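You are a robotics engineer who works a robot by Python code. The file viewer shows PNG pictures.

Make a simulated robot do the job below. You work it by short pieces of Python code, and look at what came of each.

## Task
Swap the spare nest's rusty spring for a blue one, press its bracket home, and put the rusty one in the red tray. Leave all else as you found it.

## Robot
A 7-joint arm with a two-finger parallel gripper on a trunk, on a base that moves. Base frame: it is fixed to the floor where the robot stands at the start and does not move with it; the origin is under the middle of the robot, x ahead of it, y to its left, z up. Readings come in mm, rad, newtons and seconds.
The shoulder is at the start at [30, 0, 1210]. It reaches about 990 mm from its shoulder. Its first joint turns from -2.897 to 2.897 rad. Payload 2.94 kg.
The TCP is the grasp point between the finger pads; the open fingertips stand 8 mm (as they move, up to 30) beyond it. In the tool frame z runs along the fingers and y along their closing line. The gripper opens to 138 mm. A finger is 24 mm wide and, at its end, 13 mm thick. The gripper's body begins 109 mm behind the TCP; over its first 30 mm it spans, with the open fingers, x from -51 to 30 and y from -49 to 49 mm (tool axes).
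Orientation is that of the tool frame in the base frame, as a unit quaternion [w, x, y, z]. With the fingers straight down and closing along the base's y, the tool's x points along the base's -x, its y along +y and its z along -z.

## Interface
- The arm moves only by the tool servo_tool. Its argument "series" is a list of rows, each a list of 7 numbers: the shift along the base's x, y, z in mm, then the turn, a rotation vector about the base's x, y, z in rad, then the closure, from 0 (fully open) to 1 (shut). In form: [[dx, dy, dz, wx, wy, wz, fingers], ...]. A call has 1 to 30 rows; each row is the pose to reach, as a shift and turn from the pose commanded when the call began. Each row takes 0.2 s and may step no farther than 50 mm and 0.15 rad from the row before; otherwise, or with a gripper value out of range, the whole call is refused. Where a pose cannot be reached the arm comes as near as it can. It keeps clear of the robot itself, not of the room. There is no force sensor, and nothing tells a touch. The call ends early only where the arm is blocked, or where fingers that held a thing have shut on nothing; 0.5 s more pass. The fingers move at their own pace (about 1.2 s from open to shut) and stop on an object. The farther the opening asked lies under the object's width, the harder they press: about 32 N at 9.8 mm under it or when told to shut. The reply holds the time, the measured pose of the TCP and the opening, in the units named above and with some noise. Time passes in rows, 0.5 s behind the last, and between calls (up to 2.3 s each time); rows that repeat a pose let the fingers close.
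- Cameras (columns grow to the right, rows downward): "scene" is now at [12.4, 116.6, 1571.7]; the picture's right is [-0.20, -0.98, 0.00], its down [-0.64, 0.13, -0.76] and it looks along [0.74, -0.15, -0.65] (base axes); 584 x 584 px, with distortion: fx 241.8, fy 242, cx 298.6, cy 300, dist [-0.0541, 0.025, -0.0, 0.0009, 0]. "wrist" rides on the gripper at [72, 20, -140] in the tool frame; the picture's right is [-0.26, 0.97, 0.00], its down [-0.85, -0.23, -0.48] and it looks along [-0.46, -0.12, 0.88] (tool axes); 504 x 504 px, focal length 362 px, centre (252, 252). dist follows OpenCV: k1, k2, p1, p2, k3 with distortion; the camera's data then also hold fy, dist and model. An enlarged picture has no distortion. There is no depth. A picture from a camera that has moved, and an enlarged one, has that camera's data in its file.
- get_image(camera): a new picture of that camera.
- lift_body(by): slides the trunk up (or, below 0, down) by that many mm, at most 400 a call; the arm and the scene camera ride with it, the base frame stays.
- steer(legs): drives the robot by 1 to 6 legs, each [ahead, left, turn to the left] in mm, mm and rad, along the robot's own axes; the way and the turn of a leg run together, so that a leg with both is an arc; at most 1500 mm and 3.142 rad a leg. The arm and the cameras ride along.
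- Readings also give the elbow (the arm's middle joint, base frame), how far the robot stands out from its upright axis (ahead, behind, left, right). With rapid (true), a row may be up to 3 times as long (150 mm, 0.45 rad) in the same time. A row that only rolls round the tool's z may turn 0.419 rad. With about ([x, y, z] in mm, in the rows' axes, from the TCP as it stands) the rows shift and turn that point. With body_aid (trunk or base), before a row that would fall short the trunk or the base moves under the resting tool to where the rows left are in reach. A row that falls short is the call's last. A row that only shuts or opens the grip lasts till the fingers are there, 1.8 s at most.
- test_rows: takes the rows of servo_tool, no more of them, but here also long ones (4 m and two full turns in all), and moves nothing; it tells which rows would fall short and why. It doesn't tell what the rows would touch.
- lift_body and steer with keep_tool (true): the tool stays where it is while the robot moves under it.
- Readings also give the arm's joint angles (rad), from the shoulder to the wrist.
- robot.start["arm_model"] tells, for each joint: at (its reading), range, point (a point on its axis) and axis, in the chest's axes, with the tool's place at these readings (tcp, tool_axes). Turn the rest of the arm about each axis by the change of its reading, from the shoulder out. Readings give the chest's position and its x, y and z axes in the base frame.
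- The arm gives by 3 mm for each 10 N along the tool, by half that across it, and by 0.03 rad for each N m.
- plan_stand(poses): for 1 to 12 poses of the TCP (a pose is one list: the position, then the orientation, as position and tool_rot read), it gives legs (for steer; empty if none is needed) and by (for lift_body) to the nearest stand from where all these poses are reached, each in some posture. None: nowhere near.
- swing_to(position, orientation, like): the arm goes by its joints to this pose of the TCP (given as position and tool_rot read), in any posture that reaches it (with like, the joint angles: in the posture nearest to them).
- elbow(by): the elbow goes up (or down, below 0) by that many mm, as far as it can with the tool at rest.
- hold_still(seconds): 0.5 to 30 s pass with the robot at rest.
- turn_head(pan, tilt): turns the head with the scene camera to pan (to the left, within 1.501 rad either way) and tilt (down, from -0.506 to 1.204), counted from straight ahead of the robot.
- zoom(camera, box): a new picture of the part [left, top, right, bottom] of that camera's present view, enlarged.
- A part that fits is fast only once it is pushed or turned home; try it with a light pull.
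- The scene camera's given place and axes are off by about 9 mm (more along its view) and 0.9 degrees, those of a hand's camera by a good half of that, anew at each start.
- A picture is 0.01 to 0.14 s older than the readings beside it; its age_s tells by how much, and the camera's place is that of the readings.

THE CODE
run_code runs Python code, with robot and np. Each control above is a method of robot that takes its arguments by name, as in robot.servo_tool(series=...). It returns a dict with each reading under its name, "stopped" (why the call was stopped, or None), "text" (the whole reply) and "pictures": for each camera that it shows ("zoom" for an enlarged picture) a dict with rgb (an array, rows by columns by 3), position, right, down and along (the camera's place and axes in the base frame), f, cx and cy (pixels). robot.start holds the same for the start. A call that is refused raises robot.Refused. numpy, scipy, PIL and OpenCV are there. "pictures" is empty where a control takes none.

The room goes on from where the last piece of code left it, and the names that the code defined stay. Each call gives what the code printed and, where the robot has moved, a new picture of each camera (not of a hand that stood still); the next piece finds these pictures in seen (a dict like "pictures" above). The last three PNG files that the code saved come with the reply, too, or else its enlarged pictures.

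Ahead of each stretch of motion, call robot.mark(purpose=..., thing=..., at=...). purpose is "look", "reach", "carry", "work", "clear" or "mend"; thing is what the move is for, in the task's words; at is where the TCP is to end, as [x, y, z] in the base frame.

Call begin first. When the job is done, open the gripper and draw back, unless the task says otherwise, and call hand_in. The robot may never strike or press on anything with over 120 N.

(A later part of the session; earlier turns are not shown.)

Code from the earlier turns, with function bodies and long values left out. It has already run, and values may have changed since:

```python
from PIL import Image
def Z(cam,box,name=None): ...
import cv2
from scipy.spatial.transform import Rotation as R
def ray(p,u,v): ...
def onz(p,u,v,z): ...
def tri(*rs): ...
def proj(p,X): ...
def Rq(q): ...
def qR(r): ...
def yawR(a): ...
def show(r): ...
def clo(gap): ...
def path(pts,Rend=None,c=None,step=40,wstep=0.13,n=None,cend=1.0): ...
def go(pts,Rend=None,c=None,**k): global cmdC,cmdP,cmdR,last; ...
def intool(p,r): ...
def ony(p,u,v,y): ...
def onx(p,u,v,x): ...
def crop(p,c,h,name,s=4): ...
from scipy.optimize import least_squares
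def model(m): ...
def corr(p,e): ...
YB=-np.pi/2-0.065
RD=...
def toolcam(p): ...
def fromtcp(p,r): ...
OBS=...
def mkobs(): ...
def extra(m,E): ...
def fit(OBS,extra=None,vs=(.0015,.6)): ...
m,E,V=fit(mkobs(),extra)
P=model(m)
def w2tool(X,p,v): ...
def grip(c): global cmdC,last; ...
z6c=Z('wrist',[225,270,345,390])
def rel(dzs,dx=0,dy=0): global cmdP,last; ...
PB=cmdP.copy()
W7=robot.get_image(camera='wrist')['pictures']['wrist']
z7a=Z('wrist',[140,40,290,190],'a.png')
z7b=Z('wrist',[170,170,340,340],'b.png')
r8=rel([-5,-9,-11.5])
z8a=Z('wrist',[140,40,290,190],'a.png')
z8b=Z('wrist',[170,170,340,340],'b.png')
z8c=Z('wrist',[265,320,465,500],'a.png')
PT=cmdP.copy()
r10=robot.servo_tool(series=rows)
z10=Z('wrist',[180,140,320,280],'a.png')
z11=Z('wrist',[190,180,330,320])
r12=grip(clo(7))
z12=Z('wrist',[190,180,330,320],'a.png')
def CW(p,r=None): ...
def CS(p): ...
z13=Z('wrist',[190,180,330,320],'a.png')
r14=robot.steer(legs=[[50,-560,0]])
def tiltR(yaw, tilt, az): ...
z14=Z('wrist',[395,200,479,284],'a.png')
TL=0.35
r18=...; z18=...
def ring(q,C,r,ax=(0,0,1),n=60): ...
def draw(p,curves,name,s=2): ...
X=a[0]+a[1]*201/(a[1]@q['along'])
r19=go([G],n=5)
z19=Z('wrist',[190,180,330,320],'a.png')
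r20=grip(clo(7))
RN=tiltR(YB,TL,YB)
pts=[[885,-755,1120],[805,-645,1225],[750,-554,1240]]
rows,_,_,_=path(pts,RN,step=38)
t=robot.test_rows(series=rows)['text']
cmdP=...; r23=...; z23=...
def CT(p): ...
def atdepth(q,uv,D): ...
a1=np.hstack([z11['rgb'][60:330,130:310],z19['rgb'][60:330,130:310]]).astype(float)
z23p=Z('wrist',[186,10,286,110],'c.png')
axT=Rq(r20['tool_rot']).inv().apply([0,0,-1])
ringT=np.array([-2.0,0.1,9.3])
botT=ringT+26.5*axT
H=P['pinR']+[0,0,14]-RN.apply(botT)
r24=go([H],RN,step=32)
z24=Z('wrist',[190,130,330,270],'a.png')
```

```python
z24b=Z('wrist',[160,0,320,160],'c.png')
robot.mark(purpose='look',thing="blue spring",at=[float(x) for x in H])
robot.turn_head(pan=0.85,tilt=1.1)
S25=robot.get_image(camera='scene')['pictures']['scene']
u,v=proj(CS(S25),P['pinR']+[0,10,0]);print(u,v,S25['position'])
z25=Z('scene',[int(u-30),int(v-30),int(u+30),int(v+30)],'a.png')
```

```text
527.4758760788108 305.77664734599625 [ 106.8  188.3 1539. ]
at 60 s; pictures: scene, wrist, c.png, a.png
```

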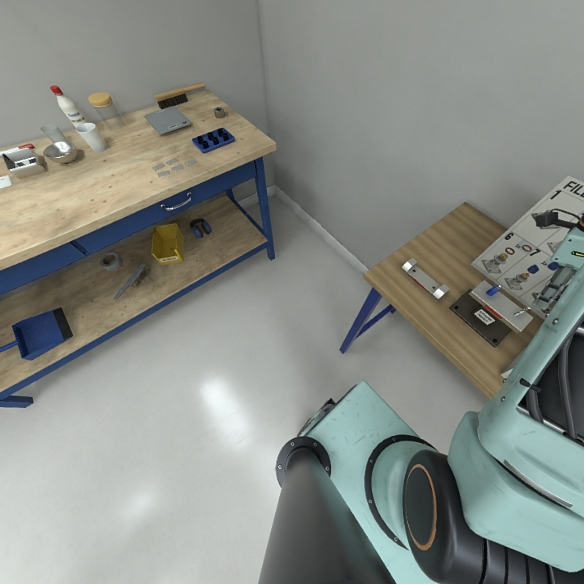

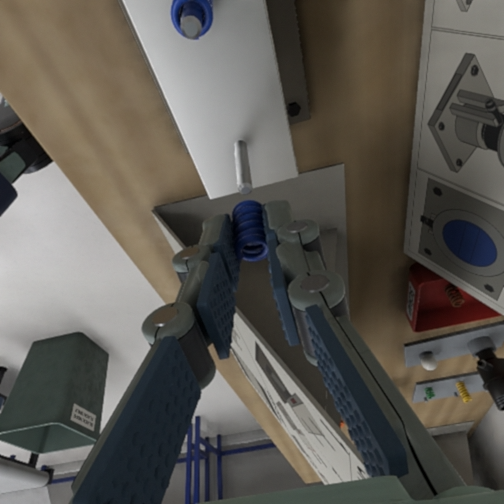

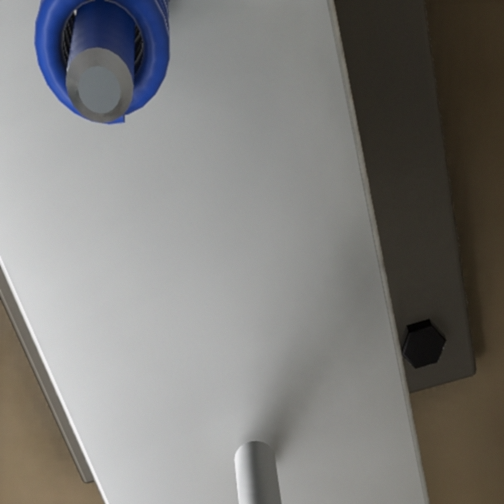

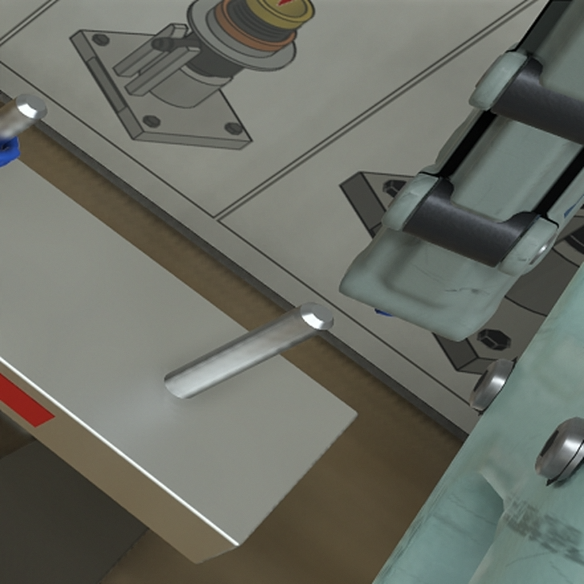

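```python
z26=Z('wrist',[190,130,330,270]);z26b=Z('wrist',[160,0,320,160])
def shift(p1,p2,c,h=22,s=25):
    g1=cv2.cvtColor(p1['rgb'],cv2.COLOR_RGB2GRAY).astype(np.float32);g2=cv2.cvtColor(p2['rgb'],cv2.COLOR_RGB2GRAY).astype(np.float32)
    pad=h+s;g1=cv2.copyMakeBorder(g1,pad,pad,pad,pad,cv2.BORDER_REPLICATE);g2=cv2.copyMakeBorder(g2,pad,pad,pad,pad,cv2.BORDER_REPLICATE)
    x,y=int(c[0])+pad,int(c[1])+pad
    M=cv2.matchTemplate(g2[y-h-s:y+h+s,x-h-s:x+h+s],g1[y-h:y+h,x-h:x+h],cv2.TM_CCOEFF_NORMED)
    j,i=np.unravel_index(M.argmax(),M.shape)
    def sub(a,b,c): return 0.5*(a-c)/(a-2*b+c)
    if 0<i<2*s and 0<j<2*s: return np.array([i-s+sub(*M[j,i-1:i+2]),j-s+sub(*M[j-1:j+2,i]),M.max()])
    return np.array([i-s,j-s,M.max()])
print('drift',shift(z24,z26,(202,212)),shift(z24b,z26b,(99,88)),'spring',shift(z24,z26,(222,420)))
_model=model
def model(m):
    P=_model(m)
    P['footR']=P['pinR']*[1,1,0]+[0,0,m['zp']];return P
RD.update(W8=r8,W10=r10,W12=r12,W23=r23,W24=r24)
OBS+=[('w','W8',z8c,dict(base0FL=(29,211),baseFL=(31,234),base0BL=(467,128),baseBL=(482,149),boltFL=(91,271))),
('w','W10',z10,dict(pinR=(262,293),boltBR=(471,146))),
('w','W12',z12,dict(pinR=(224,293),boltBR=(464,64))),
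('w','W23',z23p,dict(pinR=(219,295),plFR=(113,421),plBR=(409,334),baseFR=(27,328),baseBR=(471,191),boltBR=(409,152))),
('w','W24',z24,dict(pinR=(202.5,217.5),plFR=(76,248),plBR=(392,167))),
('w','W24',z24b,dict(pinL=(98,89),boltBR=(425,346),baseBR=(475,374),baseFR=(84,483))),
('s','S25',z25,dict(pinR=(318,316),pinL=(30,106),plFR=(239,545),plBR=(358,413),pl0FR=(199,563)))]
m_old,E_old,P_old=m,E,P
m,E,V=fit(mkobs(),extra);P=model(m);print(V['W24'],V['W23'],V['W10'],V['W12'])
pt=w2tool(P['pinR'],z24,'W24');ft=w2tool(P['footR'],z24,'W24');print('pin in tool',pt,(ft-pt)/np.linalg.norm(ft-pt))
p12=w2tool(P['pinR'],z12,'W12');print('pin at rusty grasp',p12)
print('rusty ring',[atdepth(CT(z13),(219,221),D) for D in (166,169,172)])
for D in (167,169,171):
    rg=atdepth(CT(z23),(225,242.5),D);v=pt-rg;print(D,rg,RN.apply(v))
```

```text
drift [-2.248 -0.131  0.989] [-1.923  1.807  0.982] spring [ 0.046 -0.001  0.998]
W4 riL [ 3.836 -0.236]
W4 pinR [-0.169  3.614]
W5 boL [0.488 3.076]
W5 biR [0.192 4.699]
{'X': (702.613, 0.36), 'Y': (40.426, 0.61), 'yaw': (-0.063, 0.0), 'Lb': (79.268, 0.18), 'Wb': (54.265, 0.14), 'zb': (888.893, 1.84), 'zb0': (881.926, 1.85), 'a': (42.128, 0.17), 'b': (66.037, 0.19), 'zbolt': (892.261, 1.85), 'Lp': (74.428, 0.17), 'Wp': (31.539, 0.11), 'zp': (965.74, 1.78), 'zp0': (952.259, 1.8), 'Lk': (74.373, 0.17), 'Wk': (22.1, 0.08), 'zk': (1005.361, 1.76), 'zk0': (996.578, 1.78), 'Li': (52.437, 0.14), 'zt': (1022.163, 1.75), 'xr': (-5.46, 0.12), 'd': (40.113, 0.14), 'zpin': (1010.424, 1.74), 'tz79': (25.223, 2.23), 'tz56': (27.795, 2.35), 'dg': (0.451, 0.32), 'hw': (12.114, 0.14)}
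{'w': array([ 0.007, -0.006, -0.003,  1.456, -2.473,  3.014]), 's': array([ 0.019,  0.004, -0.004, -9.989, 11.359, -1.14 ])} [0.001 0.001 0.001 0.265 1.023 1.534] 55.822385869734454
[-0.    -0.    -0.     0.318  0.099  0.609] [ 0.001  0.001  0.001  0.154  0.049 -0.159] [-0.    -0.     0.     0.056 -0.033  0.146] [-0.    -0.001 -0.    -0.4    0.075  0.136]
pin in tool [13.495  0.537 51.57 ] [ 0.345 -0.001  0.939]
pin at rusty grasp [ 0.459  0.67  -4.267]
rusty ring [array([ 1.826,  0.276, 12.146]), array([ 0.548, -0.101, 14.835]), array([-0.729, -0.477, 17.525])]
167 [-1.15   0.26  11.753] [  0.283   0.085 -42.425]
169 [-2.033  0.01  13.531] [  0.626   1.505 -41.058]
171 [-2.915 -0.239 15.308] [  0.968   2.924 -39.691]
at 60 s; pictures: 142_zoom.png, 143_zoom.png
```

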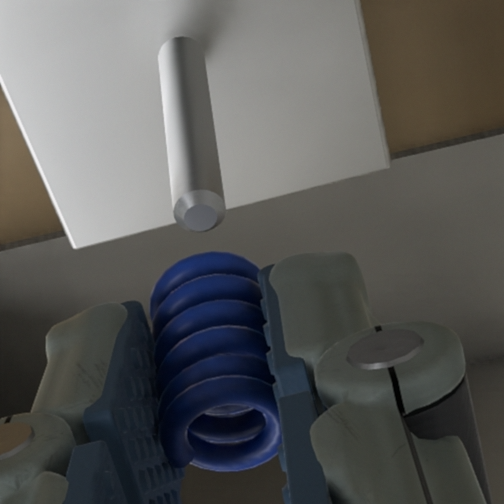

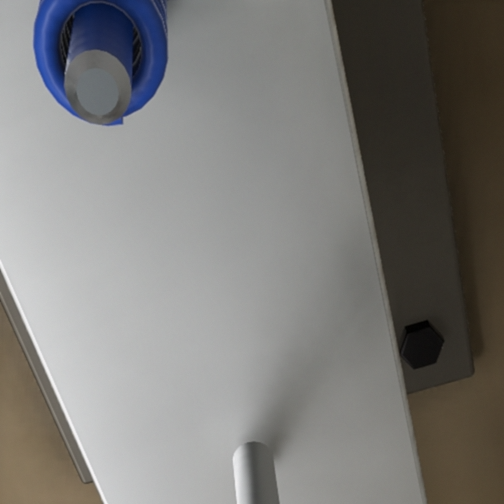

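```python
qs=corr(z25,E['s']+V['S25']);off=np.array([318,316])-proj(qs,P['pinR']);print(off)
Xr=tri(ray(CW(z18,r18),244,201),ray(CW(z19,r19),221,246))[0];q=CW(z19,r19);print('depth by tri',(Xr-q['position'])@q['along'])
Xr=tri(ray(CW(z18,r18),244,201),ray(CW(z19,r19),221,246),ray(CW(z14,r14),267,361));print(Xr,'depth by tri',(Xr[0]-q['position'])@q['along'])
s=8;x0,y0=330,250
im=cv2.resize(z25['rgb'][y0:y0+110,x0:x0+160],None,fx=s,fy=s,interpolation=cv2.INTER_CUBIC).copy()
for D,col in ((167,(255,0,0)),(169,(255,255,0)),(171,(0,255,0))):
    rg=atdepth(CT(z23),(225,242.5),D);B=P['pinR']+RN.apply(rg+25*axT-pt)
    c=(ring(qs,B,8.7)+off-[x0,y0])*s
    cv2.polylines(im,[np.round(c).astype(np.int32)],False,col,1,cv2.LINE_AA)
for yy in (-9,-21):
    c=np.array([(proj(qs,P['pinR']+RN.apply(np.array([xx,yy,zz])-pt))+off-[x0,y0])*s for xx,zz in ((12,10),(12,29),(-12,29),(-12,10))])
    cv2.polylines(im,[np.round(c).astype(np.int32)],False,(255,255,255),1,cv2.LINE_AA)
Image.fromarray(im).save('a.png')
rg=atdepth(CT(z23),(225,242.5),169)
draw(z26,[ring(CT(z26),rg,8.7,axT),ring(CT(z26),rg+25*axT,8.7,axT),ring(CT(z26),rg+42.5*axT,4,axT),ring(CT(z26),rg+85.7*axT,4,axT)],'b.png')
rg2=atdepth(CT(z13),(219,221),169)
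draw(z12,[ring(CT(z12),rg2,8.7),ring(CT(z12),rg2+[0,0,25],8.7),ring(CT(z12),rg2-[0,0,17.5],4)],'c.png')
```

```text
[-1.202  0.932]
depth by tri 168.910413018755
(array([ 931.964, -799.495,  916.826]), [0.606392322281539, 1.3429586575759906, 1.93891606552392]) depth by tri 165.9892327443804
at 60 s; pictures: a.png, b.png, c.png
```

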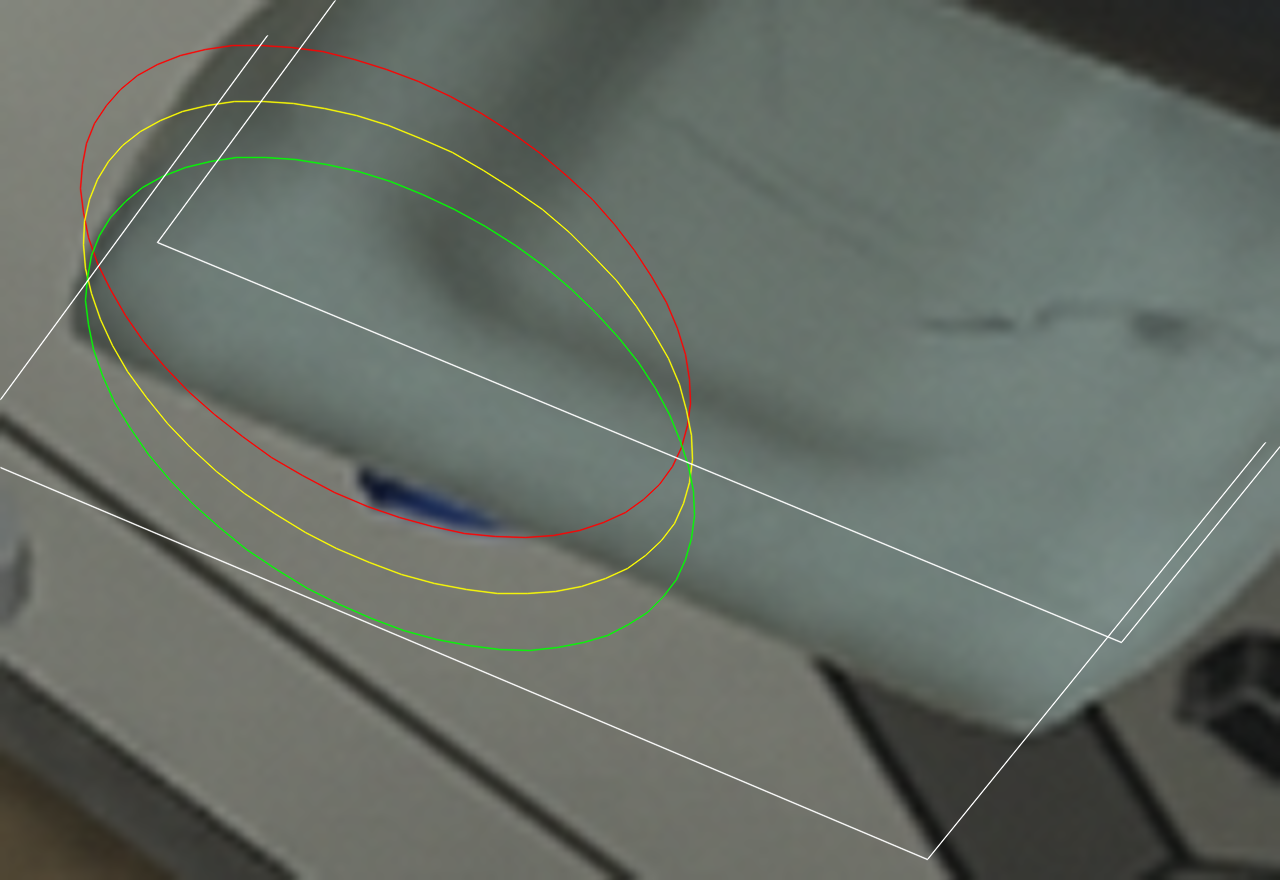

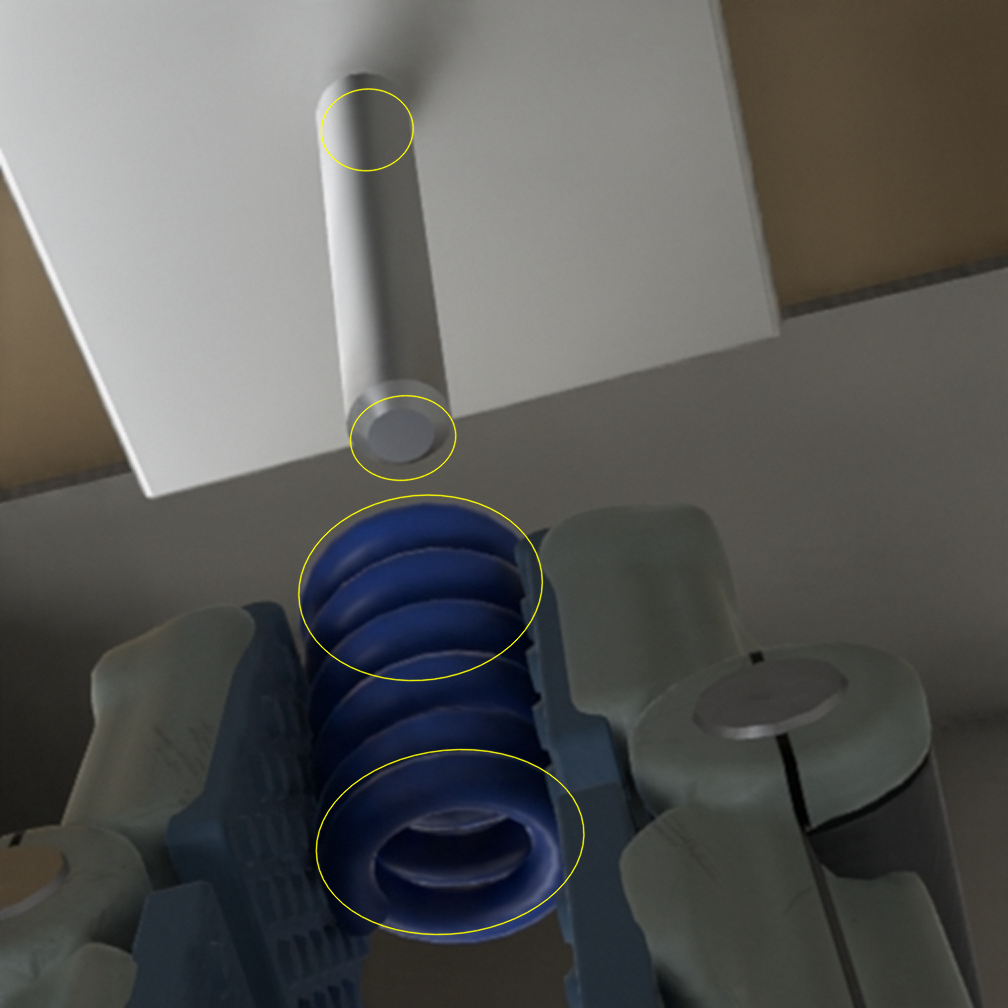

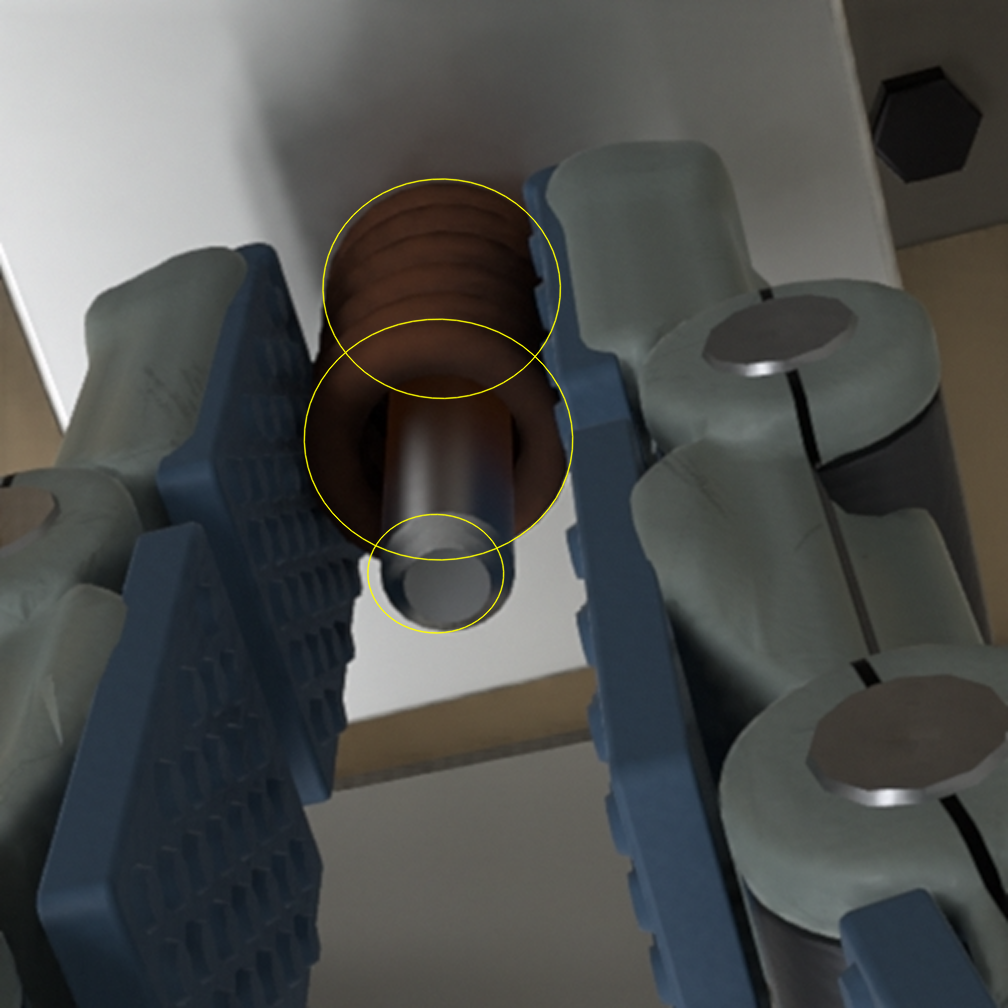

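```python
robot.mark(purpose='carry',thing="blue spring",at=[float(H[0]),float(H[1]+0.9),float(H[2]-59.5)])
r27=go([H+[0.15,0.9,-12.5]],n=3)
z27=Z('wrist',[190,130,330,270],'a.png');z27b=Z('wrist',[160,0,320,160],'b.png')
z27s=Z('scene',[int(u-30),int(305.77-30),int(u+30),int(305.77+30)],'c.png')
def relmove(pairs,Ptool,Rt):
    # translation of the nest in the tool frame from patch shifts; returns hand motion in base
    def res(x):
        o=[]
        for p1,p2,k,sh in pairs:
            o+=list(proj(CT(p2),R.from_rotvec(x[3:]).apply(Ptool[k])+x[:3])-proj(CT(p1),Ptool[k])-sh)
        return np.r_[o,x[3:]/0.002]
    s=least_squares(res,np.zeros(6),x_scale=[1,1,1,.01,.01,.01]);return -Rt.apply(s.x[:3]),s.x[3:],s.fun
Pt={k:w2tool(P[k],z24,'W24') for k in P}
prs=[]
for p1,p2,k,c in [(z24,z27,'plFR',(76,248)),(z24,z27,'plBR',(392,167)),(z24,z27,'footR',(183,50)),(z24b,z27b,'pinL',(98,89)),(z24b,z27b,'boltBR',(425,346))]:
    sh=shift(p1,p2,c,s=60);print(k,sh);prs.append((p1,p2,k,sh[:2]))
print(relmove(prs,Pt,RN))
```

```text
{'stopped': None, 't': 60.8, 'position': [700.3, 5.8, 1049.3], 'tool_rot': [0.12, 0.718, 0.674, -0.127], 'finger_gap': 16.8, 'joint angles': [-0.579, 0.7, -0.578, 1.564, 0.016, 1.025, 1.73], 'robot x, y, heading': [142.7, 3.4, -0.001], 'chest position': [140.7, 1.2, 1209.3], 'elbow': [394.2, 124.8, 1465.5]}
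plFR [ 2.573 48.847  0.979]
plBR [10.075 34.271  0.855]
footR [ 6.331 48.186  0.998]
pinL [ 0.894 51.003  0.926]
boltBR [ 9.178 30.152  0.974]
(array([  0.17 ,   2.212, -10.408]), array([ 0.001, -0.001, -0.005]), array([ 1.518, -4.073,  0.729,  8.497, -0.206, -2.995, -0.15 ,  0.096,
       -2.325, -1.919,  0.539, -0.58 , -2.466]))
at 61 s; pictures: scene, wrist, a.png, b.png, c.png
```

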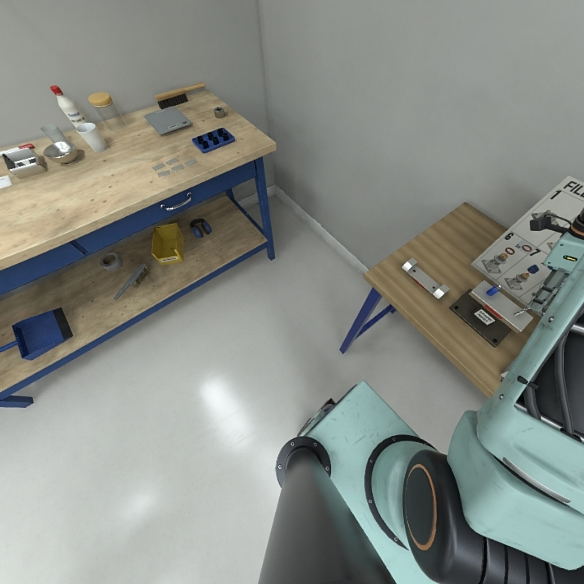

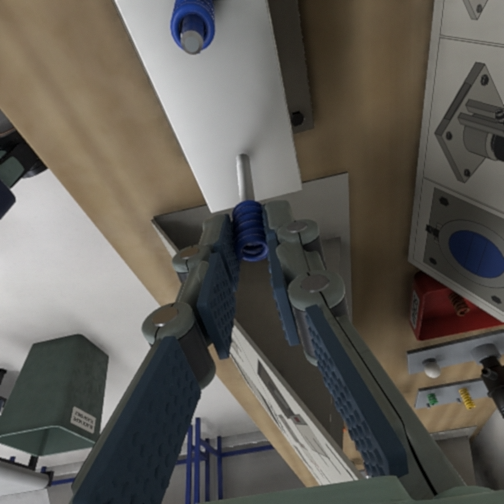

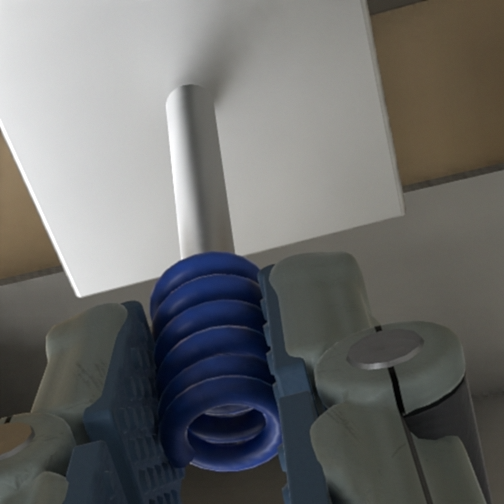

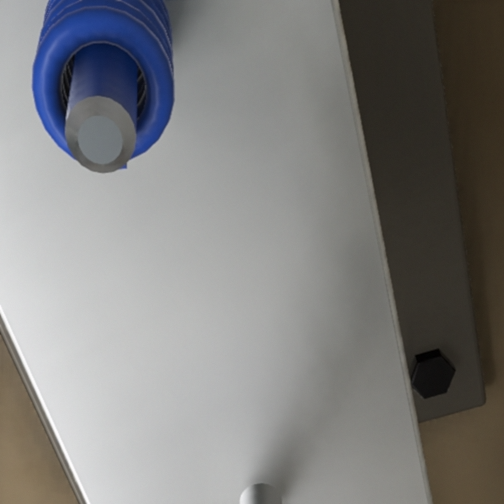

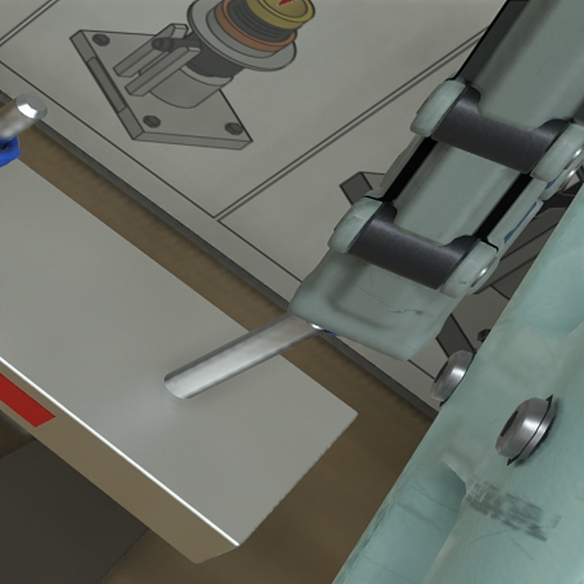

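```python
prs[1]=(z24,z27,'plBR',np.array([12,48.]))
print(relmove(prs,Pt,RN))
F0=P['pinR']+RN.apply(np.array([0,-25,0])-pt)
for c in [(460,230),(445,285),(530,250),(410,210)]:
    sh=shift(z25,z27s,c,h=18,s=75)
    J=np.array([proj(qs,F0+[0,0,-6]+e)-proj(qs,F0+[0,0,-6]) for e in np.eye(3)]).T
    print(sh,np.linalg.solve(J[:,1:],sh[:2]))
print(J)
```

```text
(array([  0.289,   1.606, -12.552]), array([-0., -0.,  0.]), array([-0.053, -0.267,  0.248, -0.19 ,  0.155,  0.484, -0.072, -0.063,
       -0.336,  0.026, -0.103, -0.017,  0.134]))
[-56.597  22.759   0.991] [  1.194 -13.469]
[-55.448  21.28    0.941] [  1.374 -12.967]
[-59.318  22.74    0.953] [  1.475 -13.866]
[-55.028  22.973   0.931] [  0.991 -13.286]
[[ 1.805 -4.28   3.823]
 [-2.453 -2.809 -1.939]]
at 61 s; pictures: none, as the robot has not moved
```

```python
r28=rel([-2,-4.5,-7,-10,-13],dy=-0.2)
z28=Z('wrist',[190,130,330,270],'a.png')
print('spring in hand',shift(z27,z28,(222,420)),shift(z27,z28,(208,290),h=16),'foot',shift(z27,z28,(189,98),s=70))
```

```text
{'stopped': None, 't': 62.0, 'position': [700.7, 6.0, 1037.6], 'tool_rot': [0.12, 0.718, 0.674, -0.127], 'finger_gap': 16.8, 'joint angles': [-0.574, 0.719, -0.572, 1.571, 0.021, 1.0, 1.731], 'robot x, y, heading': [142.7, 3.4, -0.001], 'chest position': [140.8, 1.2, 1209.3], 'elbow': [398.3, 127.0, 1459.6]}
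spring in hand [-0.031  0.024  0.995] [0.036 0.029 0.992] foot [-1.058 42.605  0.998]
at 62 s; pictures: scene, wrist, a.png
```

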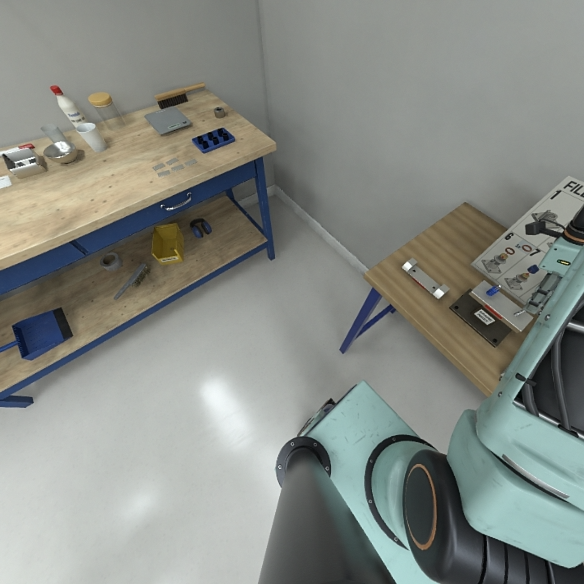

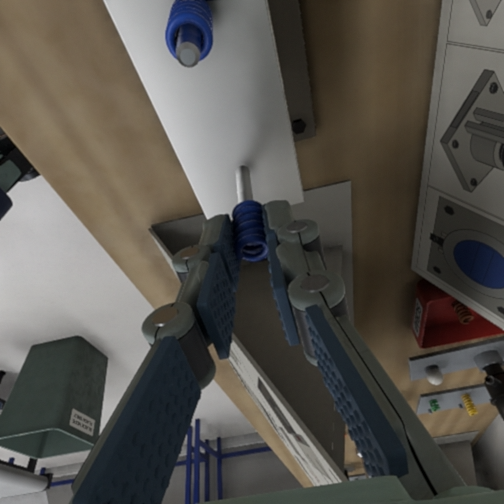

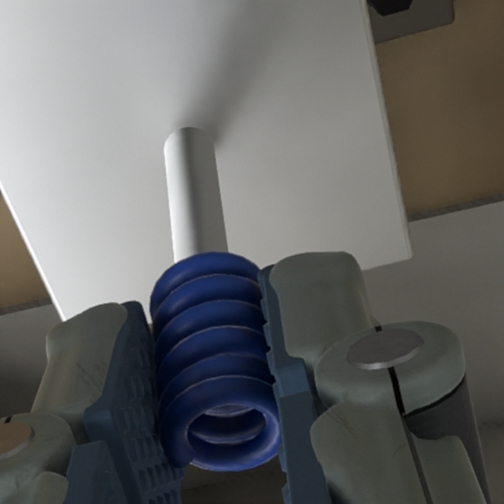

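```python
r29=rel([-6,-14,-22,-28,-32,-34.8],dx=-0.6)
z29=Z('wrist',[190,180,330,320],'a.png')
sh=shift(z23,z29,(208,110),h=16);print(sh)
if np.abs(sh[:2]).max()<6:
    robot.mark(purpose='clear',thing="blue spring",at=[700,12,1060])
    r30=grip(clo(34))
    z30=Z('wrist',[190,180,330,320],'b.png')
```

```text
{'stopped': None, 't': 63.6, 'position': [700.0, 5.3, 1003.0], 'tool_rot': [0.12, 0.718, 0.674, -0.127], 'finger_gap': 16.8, 'joint angles': [-0.565, 0.77, -0.557, 1.595, 0.04, 0.929, 1.74], 'robot x, y, heading': [142.7, 3.4, -0.001], 'chest position': [140.8, 1.2, 1209.3], 'elbow': [408.0, 131.6, 1447.5]}
[2.686 0.1   0.889]
{'stopped': None, 't': 64.2, 'position': [699.9, 5.4, 1002.9], 'tool_rot': [0.12, 0.718, 0.674, -0.127], 'finger_gap': 34.3, 'joint angles': [-0.565, 0.77, -0.555, 1.595, 0.04, 0.929, 1.74], 'robot x, y, heading': [142.7, 3.4, -0.001], 'chest position': [140.7, 1.2, 1209.3], 'elbow': [409.5, 132.7, 1447.3]}
at 64 s; pictures: scene, wrist, a.png, b.png
```

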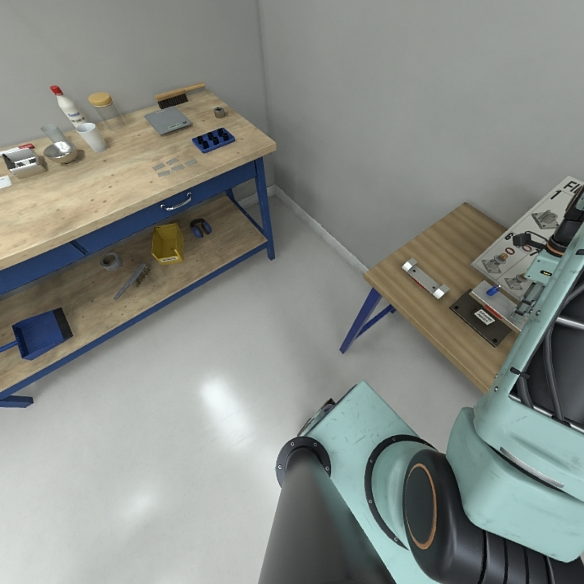

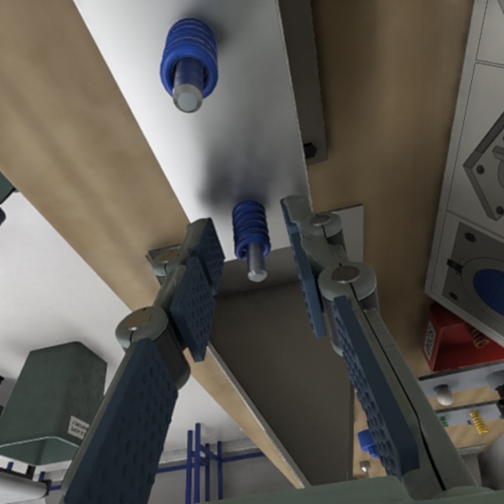

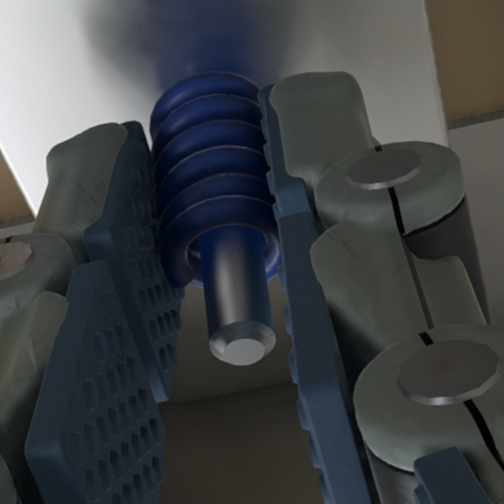

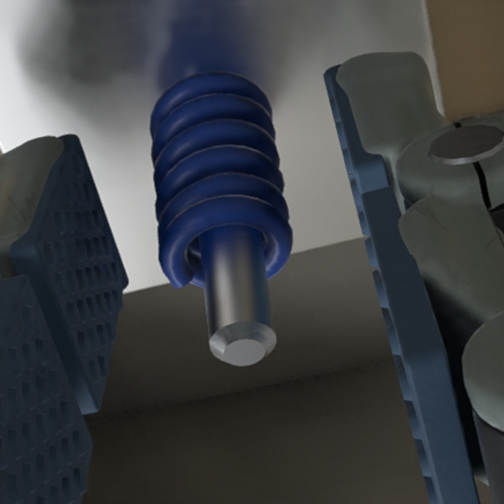

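```python
robot.mark(purpose='reach',thing="spare nest's bracket",at=[float(x) for x in PT])
r31=go([[699.5,14,1058],[690,130,1072],[677,226,1005],[675,235,945],PT+[0,0,0.3]],yawR(YB),clo(60),step=30,cend=0.6)
z31a=Z('wrist',[140,40,290,190],'a.png');z31b=Z('wrist',[170,170,340,340],'b.png')
print(shift(z8a,z31a,(290,380),h=50),shift(z8b,z31b,(300,386),h=40))
z31s=Z('scene',[470,272,540,342],'c.png')
```

```text
{'stopped': None, 't': 68.1, 'position': [676.2, 235.0, 910.3], 'tool_rot': [-0.002, 0.73, 0.683, -0.001], 'finger_gap': 60.2, 'joint angles': [-0.642, 0.885, -0.307, 1.543, 0.347, 0.77, 1.827], 'robot x, y, heading': [142.7, 3.4, -0.001], 'chest position': [140.7, 1.0, 1209.3], 'elbow': [416.7, 174.6, 1414.8]}
[3.301 3.517 0.99 ] [0.903 3.716 0.997]
at 68 s; pictures: scene, wrist, a.png, b.png, c.png
```

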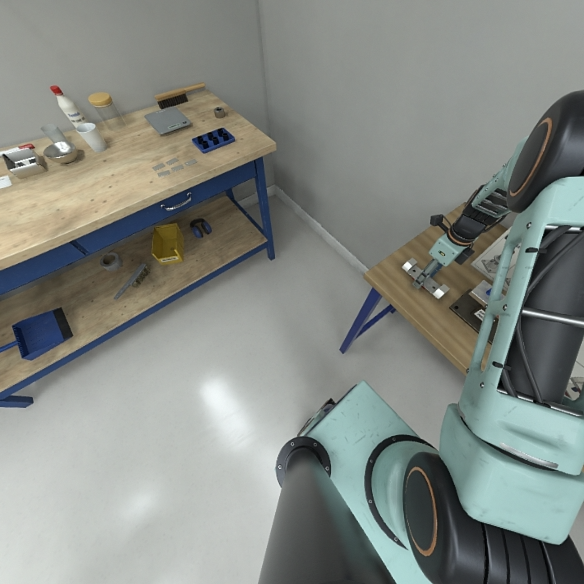

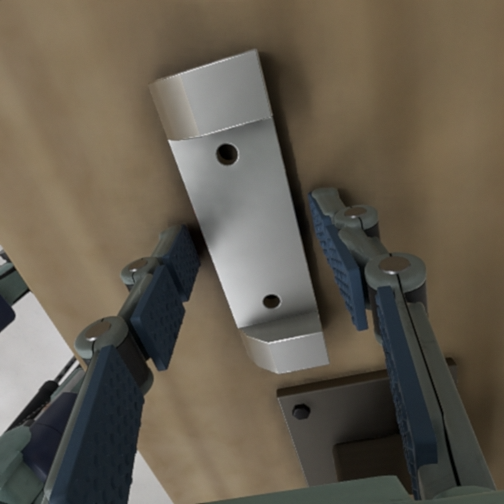

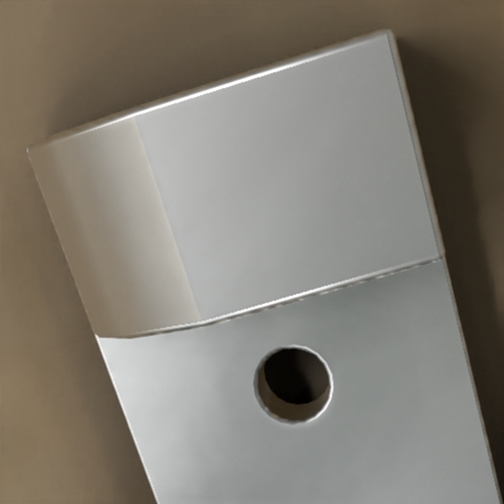

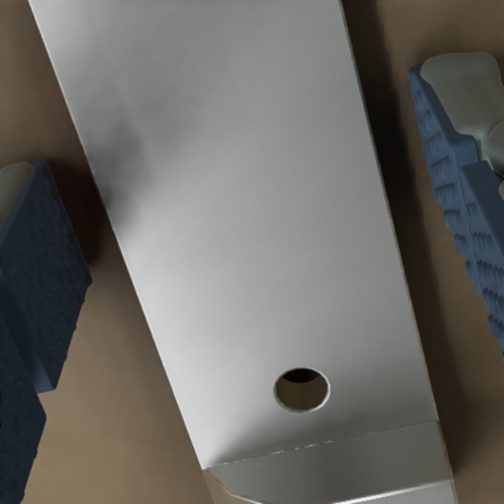

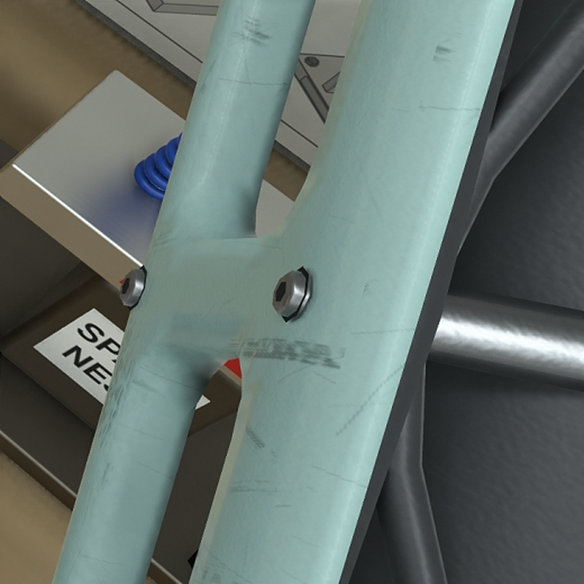

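```python
r32=grip(clo(32))
robot.mark(purpose='carry',thing="spare nest's bracket",at=[float(x) for x in PB])
r33=go([[675,235,960],[680,222,1035],[695,140,1068],PB+[0,0.4,35]],step=30)
z33a=Z('wrist',[140,40,290,190],'a.png');z33b=Z('wrist',[170,170,340,340],'b.png')
print('in hand',shift(z7a,z33a,(95,333),h=25),shift(z7a,z33a,(425,250),h=25),shift(z7b,z33b,(300,386),h=40))
print('nest',shift(z7a,z33a,(480,65),h=22),shift(z7a,z33a,(438,30),h=14))
W33=robot.get_image(camera='wrist')['pictures']['wrist']
for c in [(450,100),(460,180),(470,330),(283,58)]: print(c,shift(W7,W33,c,h=14,s=8))
z33s=Z('scene',[470,262,550,342],'c.png')
```

```text
{'stopped': None, 't': 68.8, 'position': [676.1, 235.0, 910.5], 'tool_rot': [-0.001, 0.73, 0.683, 0.0], 'finger_gap': 44.9, 'joint angles': [-0.642, 0.885, -0.307, 1.545, 0.347, 0.768, 1.827], 'robot x, y, heading': [142.7, 3.4, -0.001], 'chest position': [140.7, 1.2, 1209.3], 'elbow': [415.1, 172.2, 1414.4]}
{'stopped': None, 't': 72.1, 'position': [702.7, 40.0, 1060.2], 'tool_rot': [0.001, 0.731, 0.683, -0.001], 'finger_gap': 44.9, 'joint angles': [-0.368, 0.595, -0.415, 1.588, 0.269, 1.014, 1.511], 'robot x, y, heading': [142.7, 3.4, -0.001], 'chest position': [140.9, 1.3, 1209.3], 'elbow': [389.5, 71.3, 1488.8]}
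in hand [2.248 1.869 0.995] [2.929 3.621 0.911] [-0.197  2.716  0.993]
nest [-0.499  4.11   0.959] [0.674 4.657 0.991]
(450, 100) [-1.259  1.572  0.962]
(460, 180) [-1.799  1.668  0.985]
(470, 330) [-1.842  0.473  0.977]
(283, 58) [0.067 1.099 0.992]
at 72 s; pictures: scene, wrist, a.png, b.png, c.png
```

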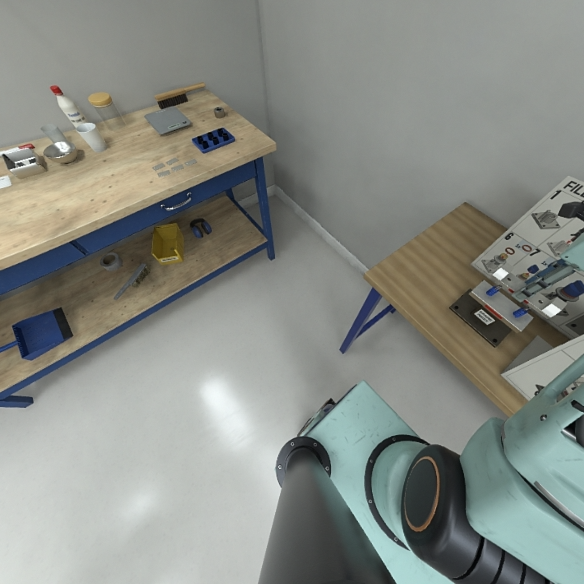

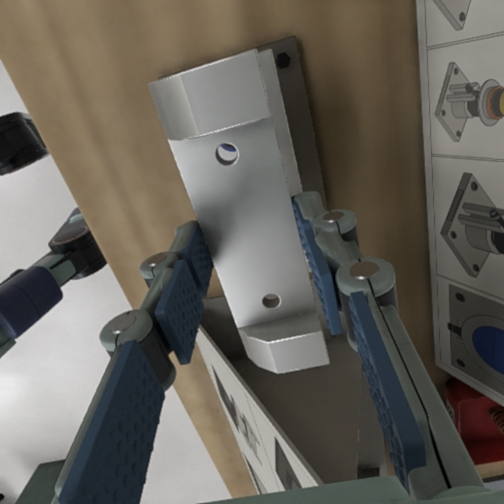

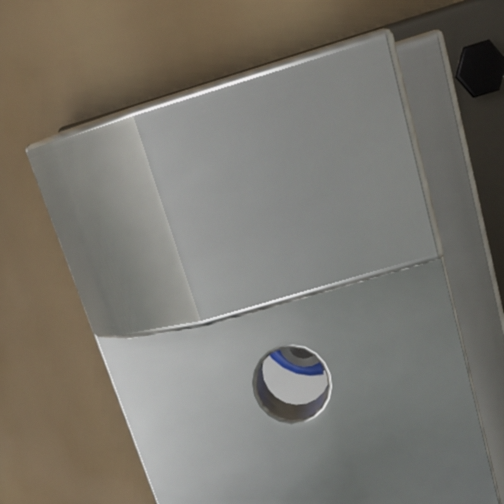

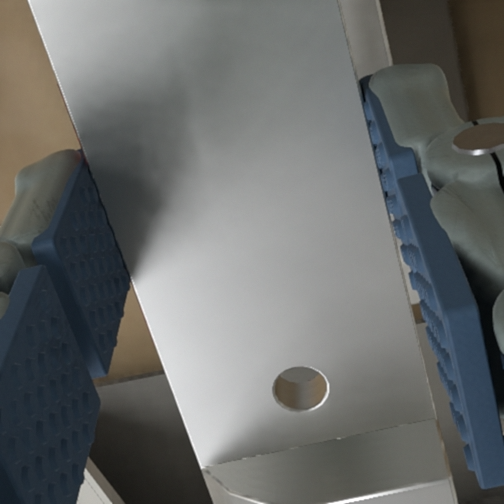

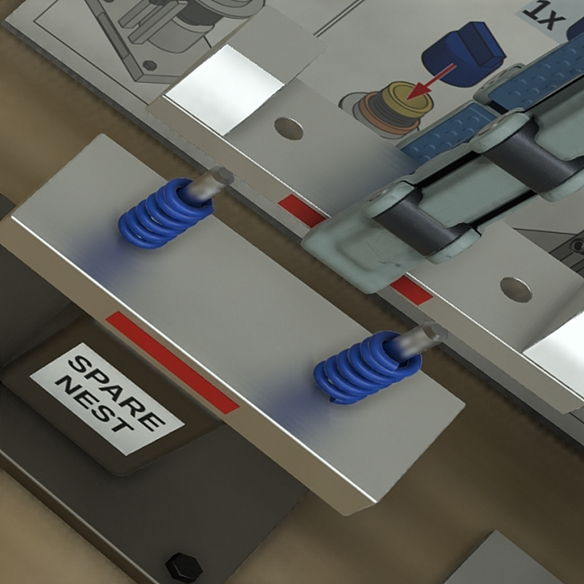

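```python
r34=rel([-6,-13,-18,-21,-24,-27,-30,-33,-35],dx=-0.2)
def chk(tag):
    a=Z('wrist',[140,40,290,190],'a.png');b=Z('wrist',[170,170,340,340],'b.png');c=Z('wrist',[225,270,345,390]);s=Z('scene',[470,262,550,342],'c.png')
    print('bracket in hand',shift(z33a,a,(97,335),h=25),shift(z33b,b,(205,468),h=25))
    print('vs start: pinR',shift(z6c,c,(196,155),h=16),'bracket',shift(z6c,c,(57,238),h=25),shift(z6c,c,(182,302),h=25))
    return a,b,c,s
c34=chk('34')
```

```text
{'stopped': None, 't': 74.0, 'position': [703.3, 38.6, 1027.3], 'tool_rot': [0.001, 0.731, 0.683, -0.001], 'finger_gap': 44.9, 'joint angles': [-0.356, 0.644, -0.398, 1.614, 0.291, 0.941, 1.494], 'robot x, y, heading': [142.7, 3.4, -0.001], 'chest position': [140.7, 1.2, 1209.3], 'elbow': [404.2, 72.6, 1477.7]}
bracket in hand [ 0.032 -0.071  0.971] [ 0.022 -0.192  0.981]
vs start: pinR [-4.529 -1.318  0.886] bracket [-0.9    3.174  0.992] [-0.452  3.926  0.997]
at 74 s; pictures: scene, wrist, a.png, b.png, c.png
```

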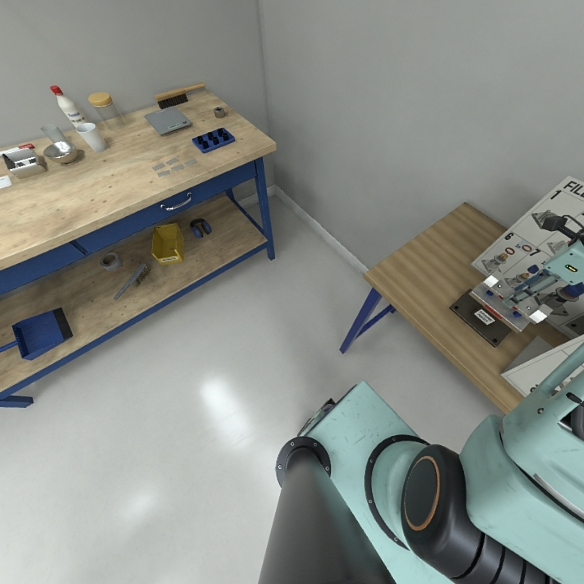

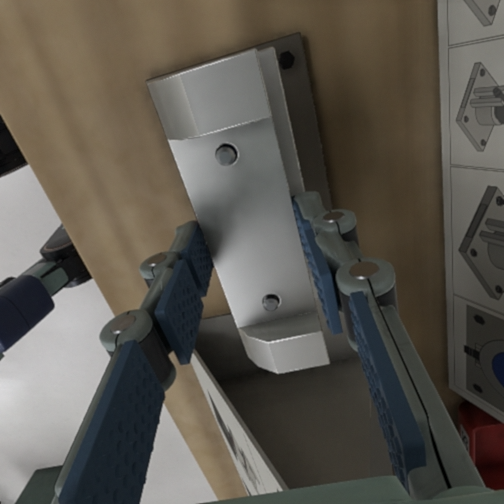

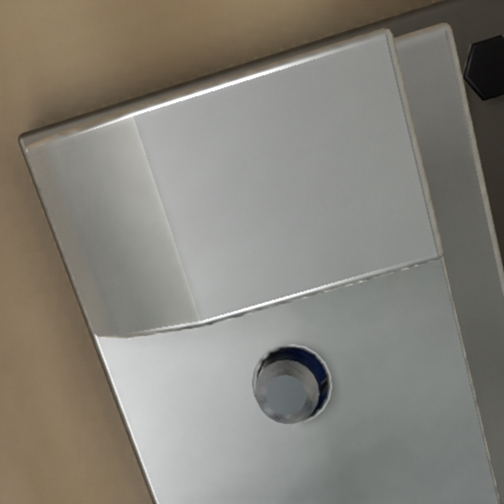

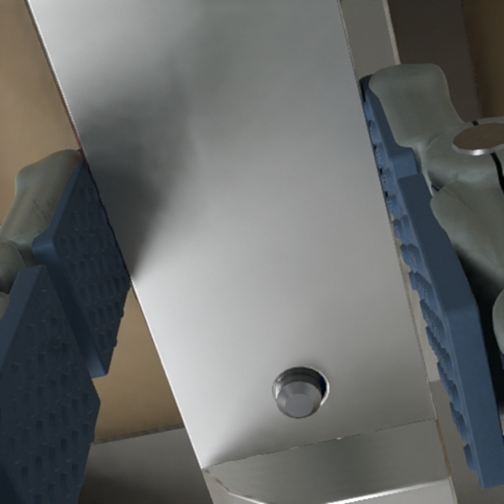

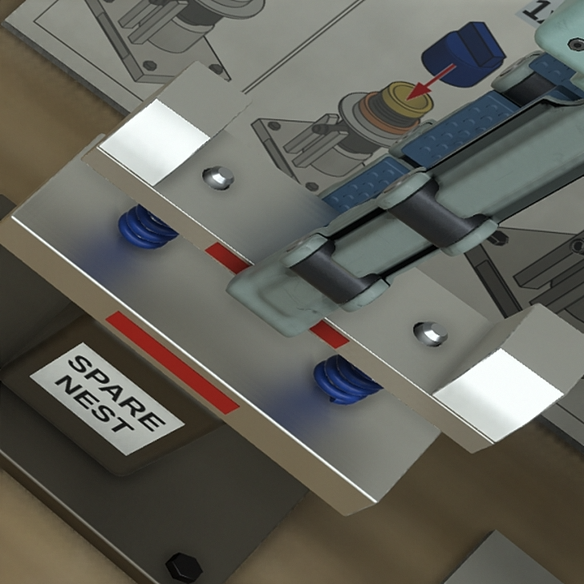

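```python
robot.mark(purpose='work',thing="spare nest's bracket",at=[702.2,40,1025])
r35=rel([-2,-4,-6,-8,-8],dx=-0.5)
c35=chk('35')
print(shift(c34[3],c35[3],(100,150),h=18),shift(c34[3],c35[3],(492,440),h=18))
```

```text
{'stopped': None, 't': 75.1, 'position': [702.5, 40.1, 1026.1], 'tool_rot': [0.0, 0.731, 0.683, 0.0], 'finger_gap': 44.9, 'joint angles': [-0.353, 0.649, -0.396, 1.611, 0.293, 0.942, 1.492], 'robot x, y, heading': [142.7, 3.4, -0.001], 'chest position': [139.8, 1.4, 1209.7], 'elbow': [404.2, 72.7, 1476.7]}
bracket in hand [0.097 0.054 0.977] [ 0.072 -0.153  0.977]
vs start: pinR [0.111 3.733 0.935] bracket [-0.818  3.051  0.992] [-0.291  3.851  0.995]
[-3.121  1.962  0.987] [-5.757  1.702  0.99 ]
at 75 s; pictures: scene, wrist, a.png, b.png, c.png
```

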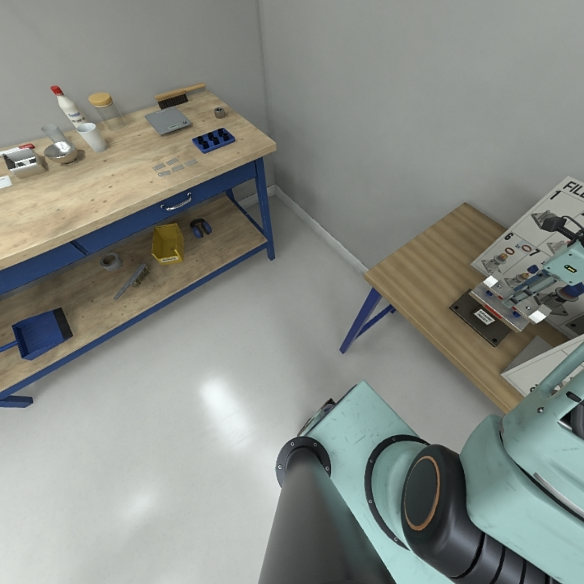

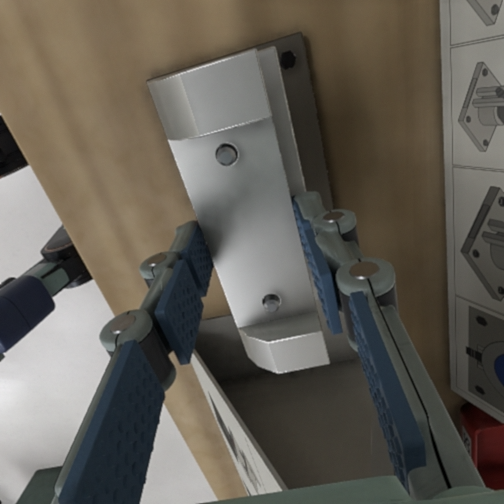

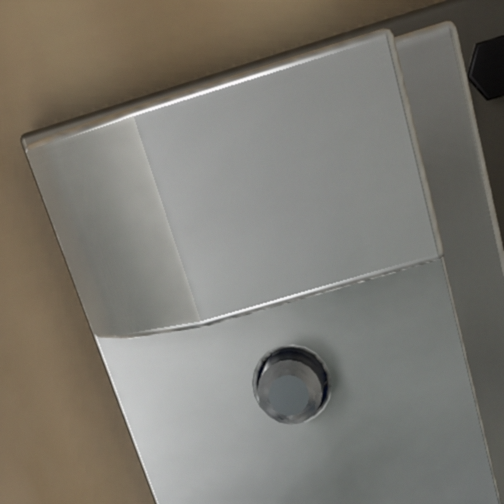

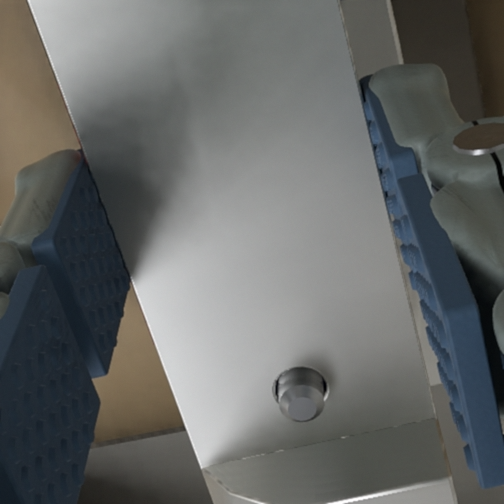

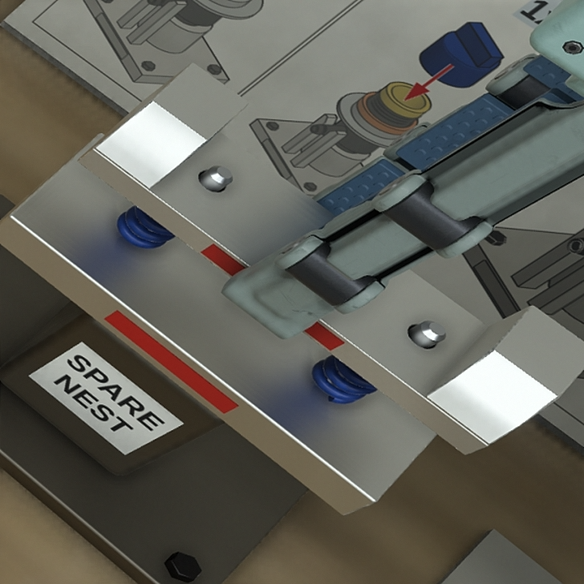

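```python
print(cmdP)
r36=rel([4,7,9,10.3,10.3])
c36=chk('36')
print('pin vs pressed',shift(c35[2],c36[2],(196,158),h=16),shift(c35[0],c36[0],(289,394),h=16))
for c in [(97,152),(486,442),(30,230),(375,498)]: print(shift(c35[3],c36[3],c,h=18))
```

```text
[ 702.1   40.  1018. ]
{'stopped': None, 't': 76.2, 'position': [702.5, 40.1, 1026.1], 'tool_rot': [0.0, 0.731, 0.683, 0.0], 'finger_gap': 44.9, 'joint angles': [-0.356, 0.642, -0.396, 1.62, 0.291, 0.939, 1.494], 'robot x, y, heading': [142.7, 3.4, -0.001], 'chest position': [142.2, 1.3, 1209.3], 'elbow': [402.4, 72.1, 1476.9]}
bracket in hand [0.127 0.042 0.978] [ 0.135 -0.402  0.982]
vs start: pinR [-0.091  3.71   0.924] bracket [-0.789  2.988  0.992] [-0.2    3.803  0.995]
pin vs pressed [-0.146 -0.011  0.974] [0.063 0.269 0.921]
[0.758 0.212 0.986]
[2.077 1.095 0.996]
[7.963 6.028 0.996]
[1.642 1.317 0.984]
at 76 s; pictures: scene, wrist, a.png, b.png, c.png
```

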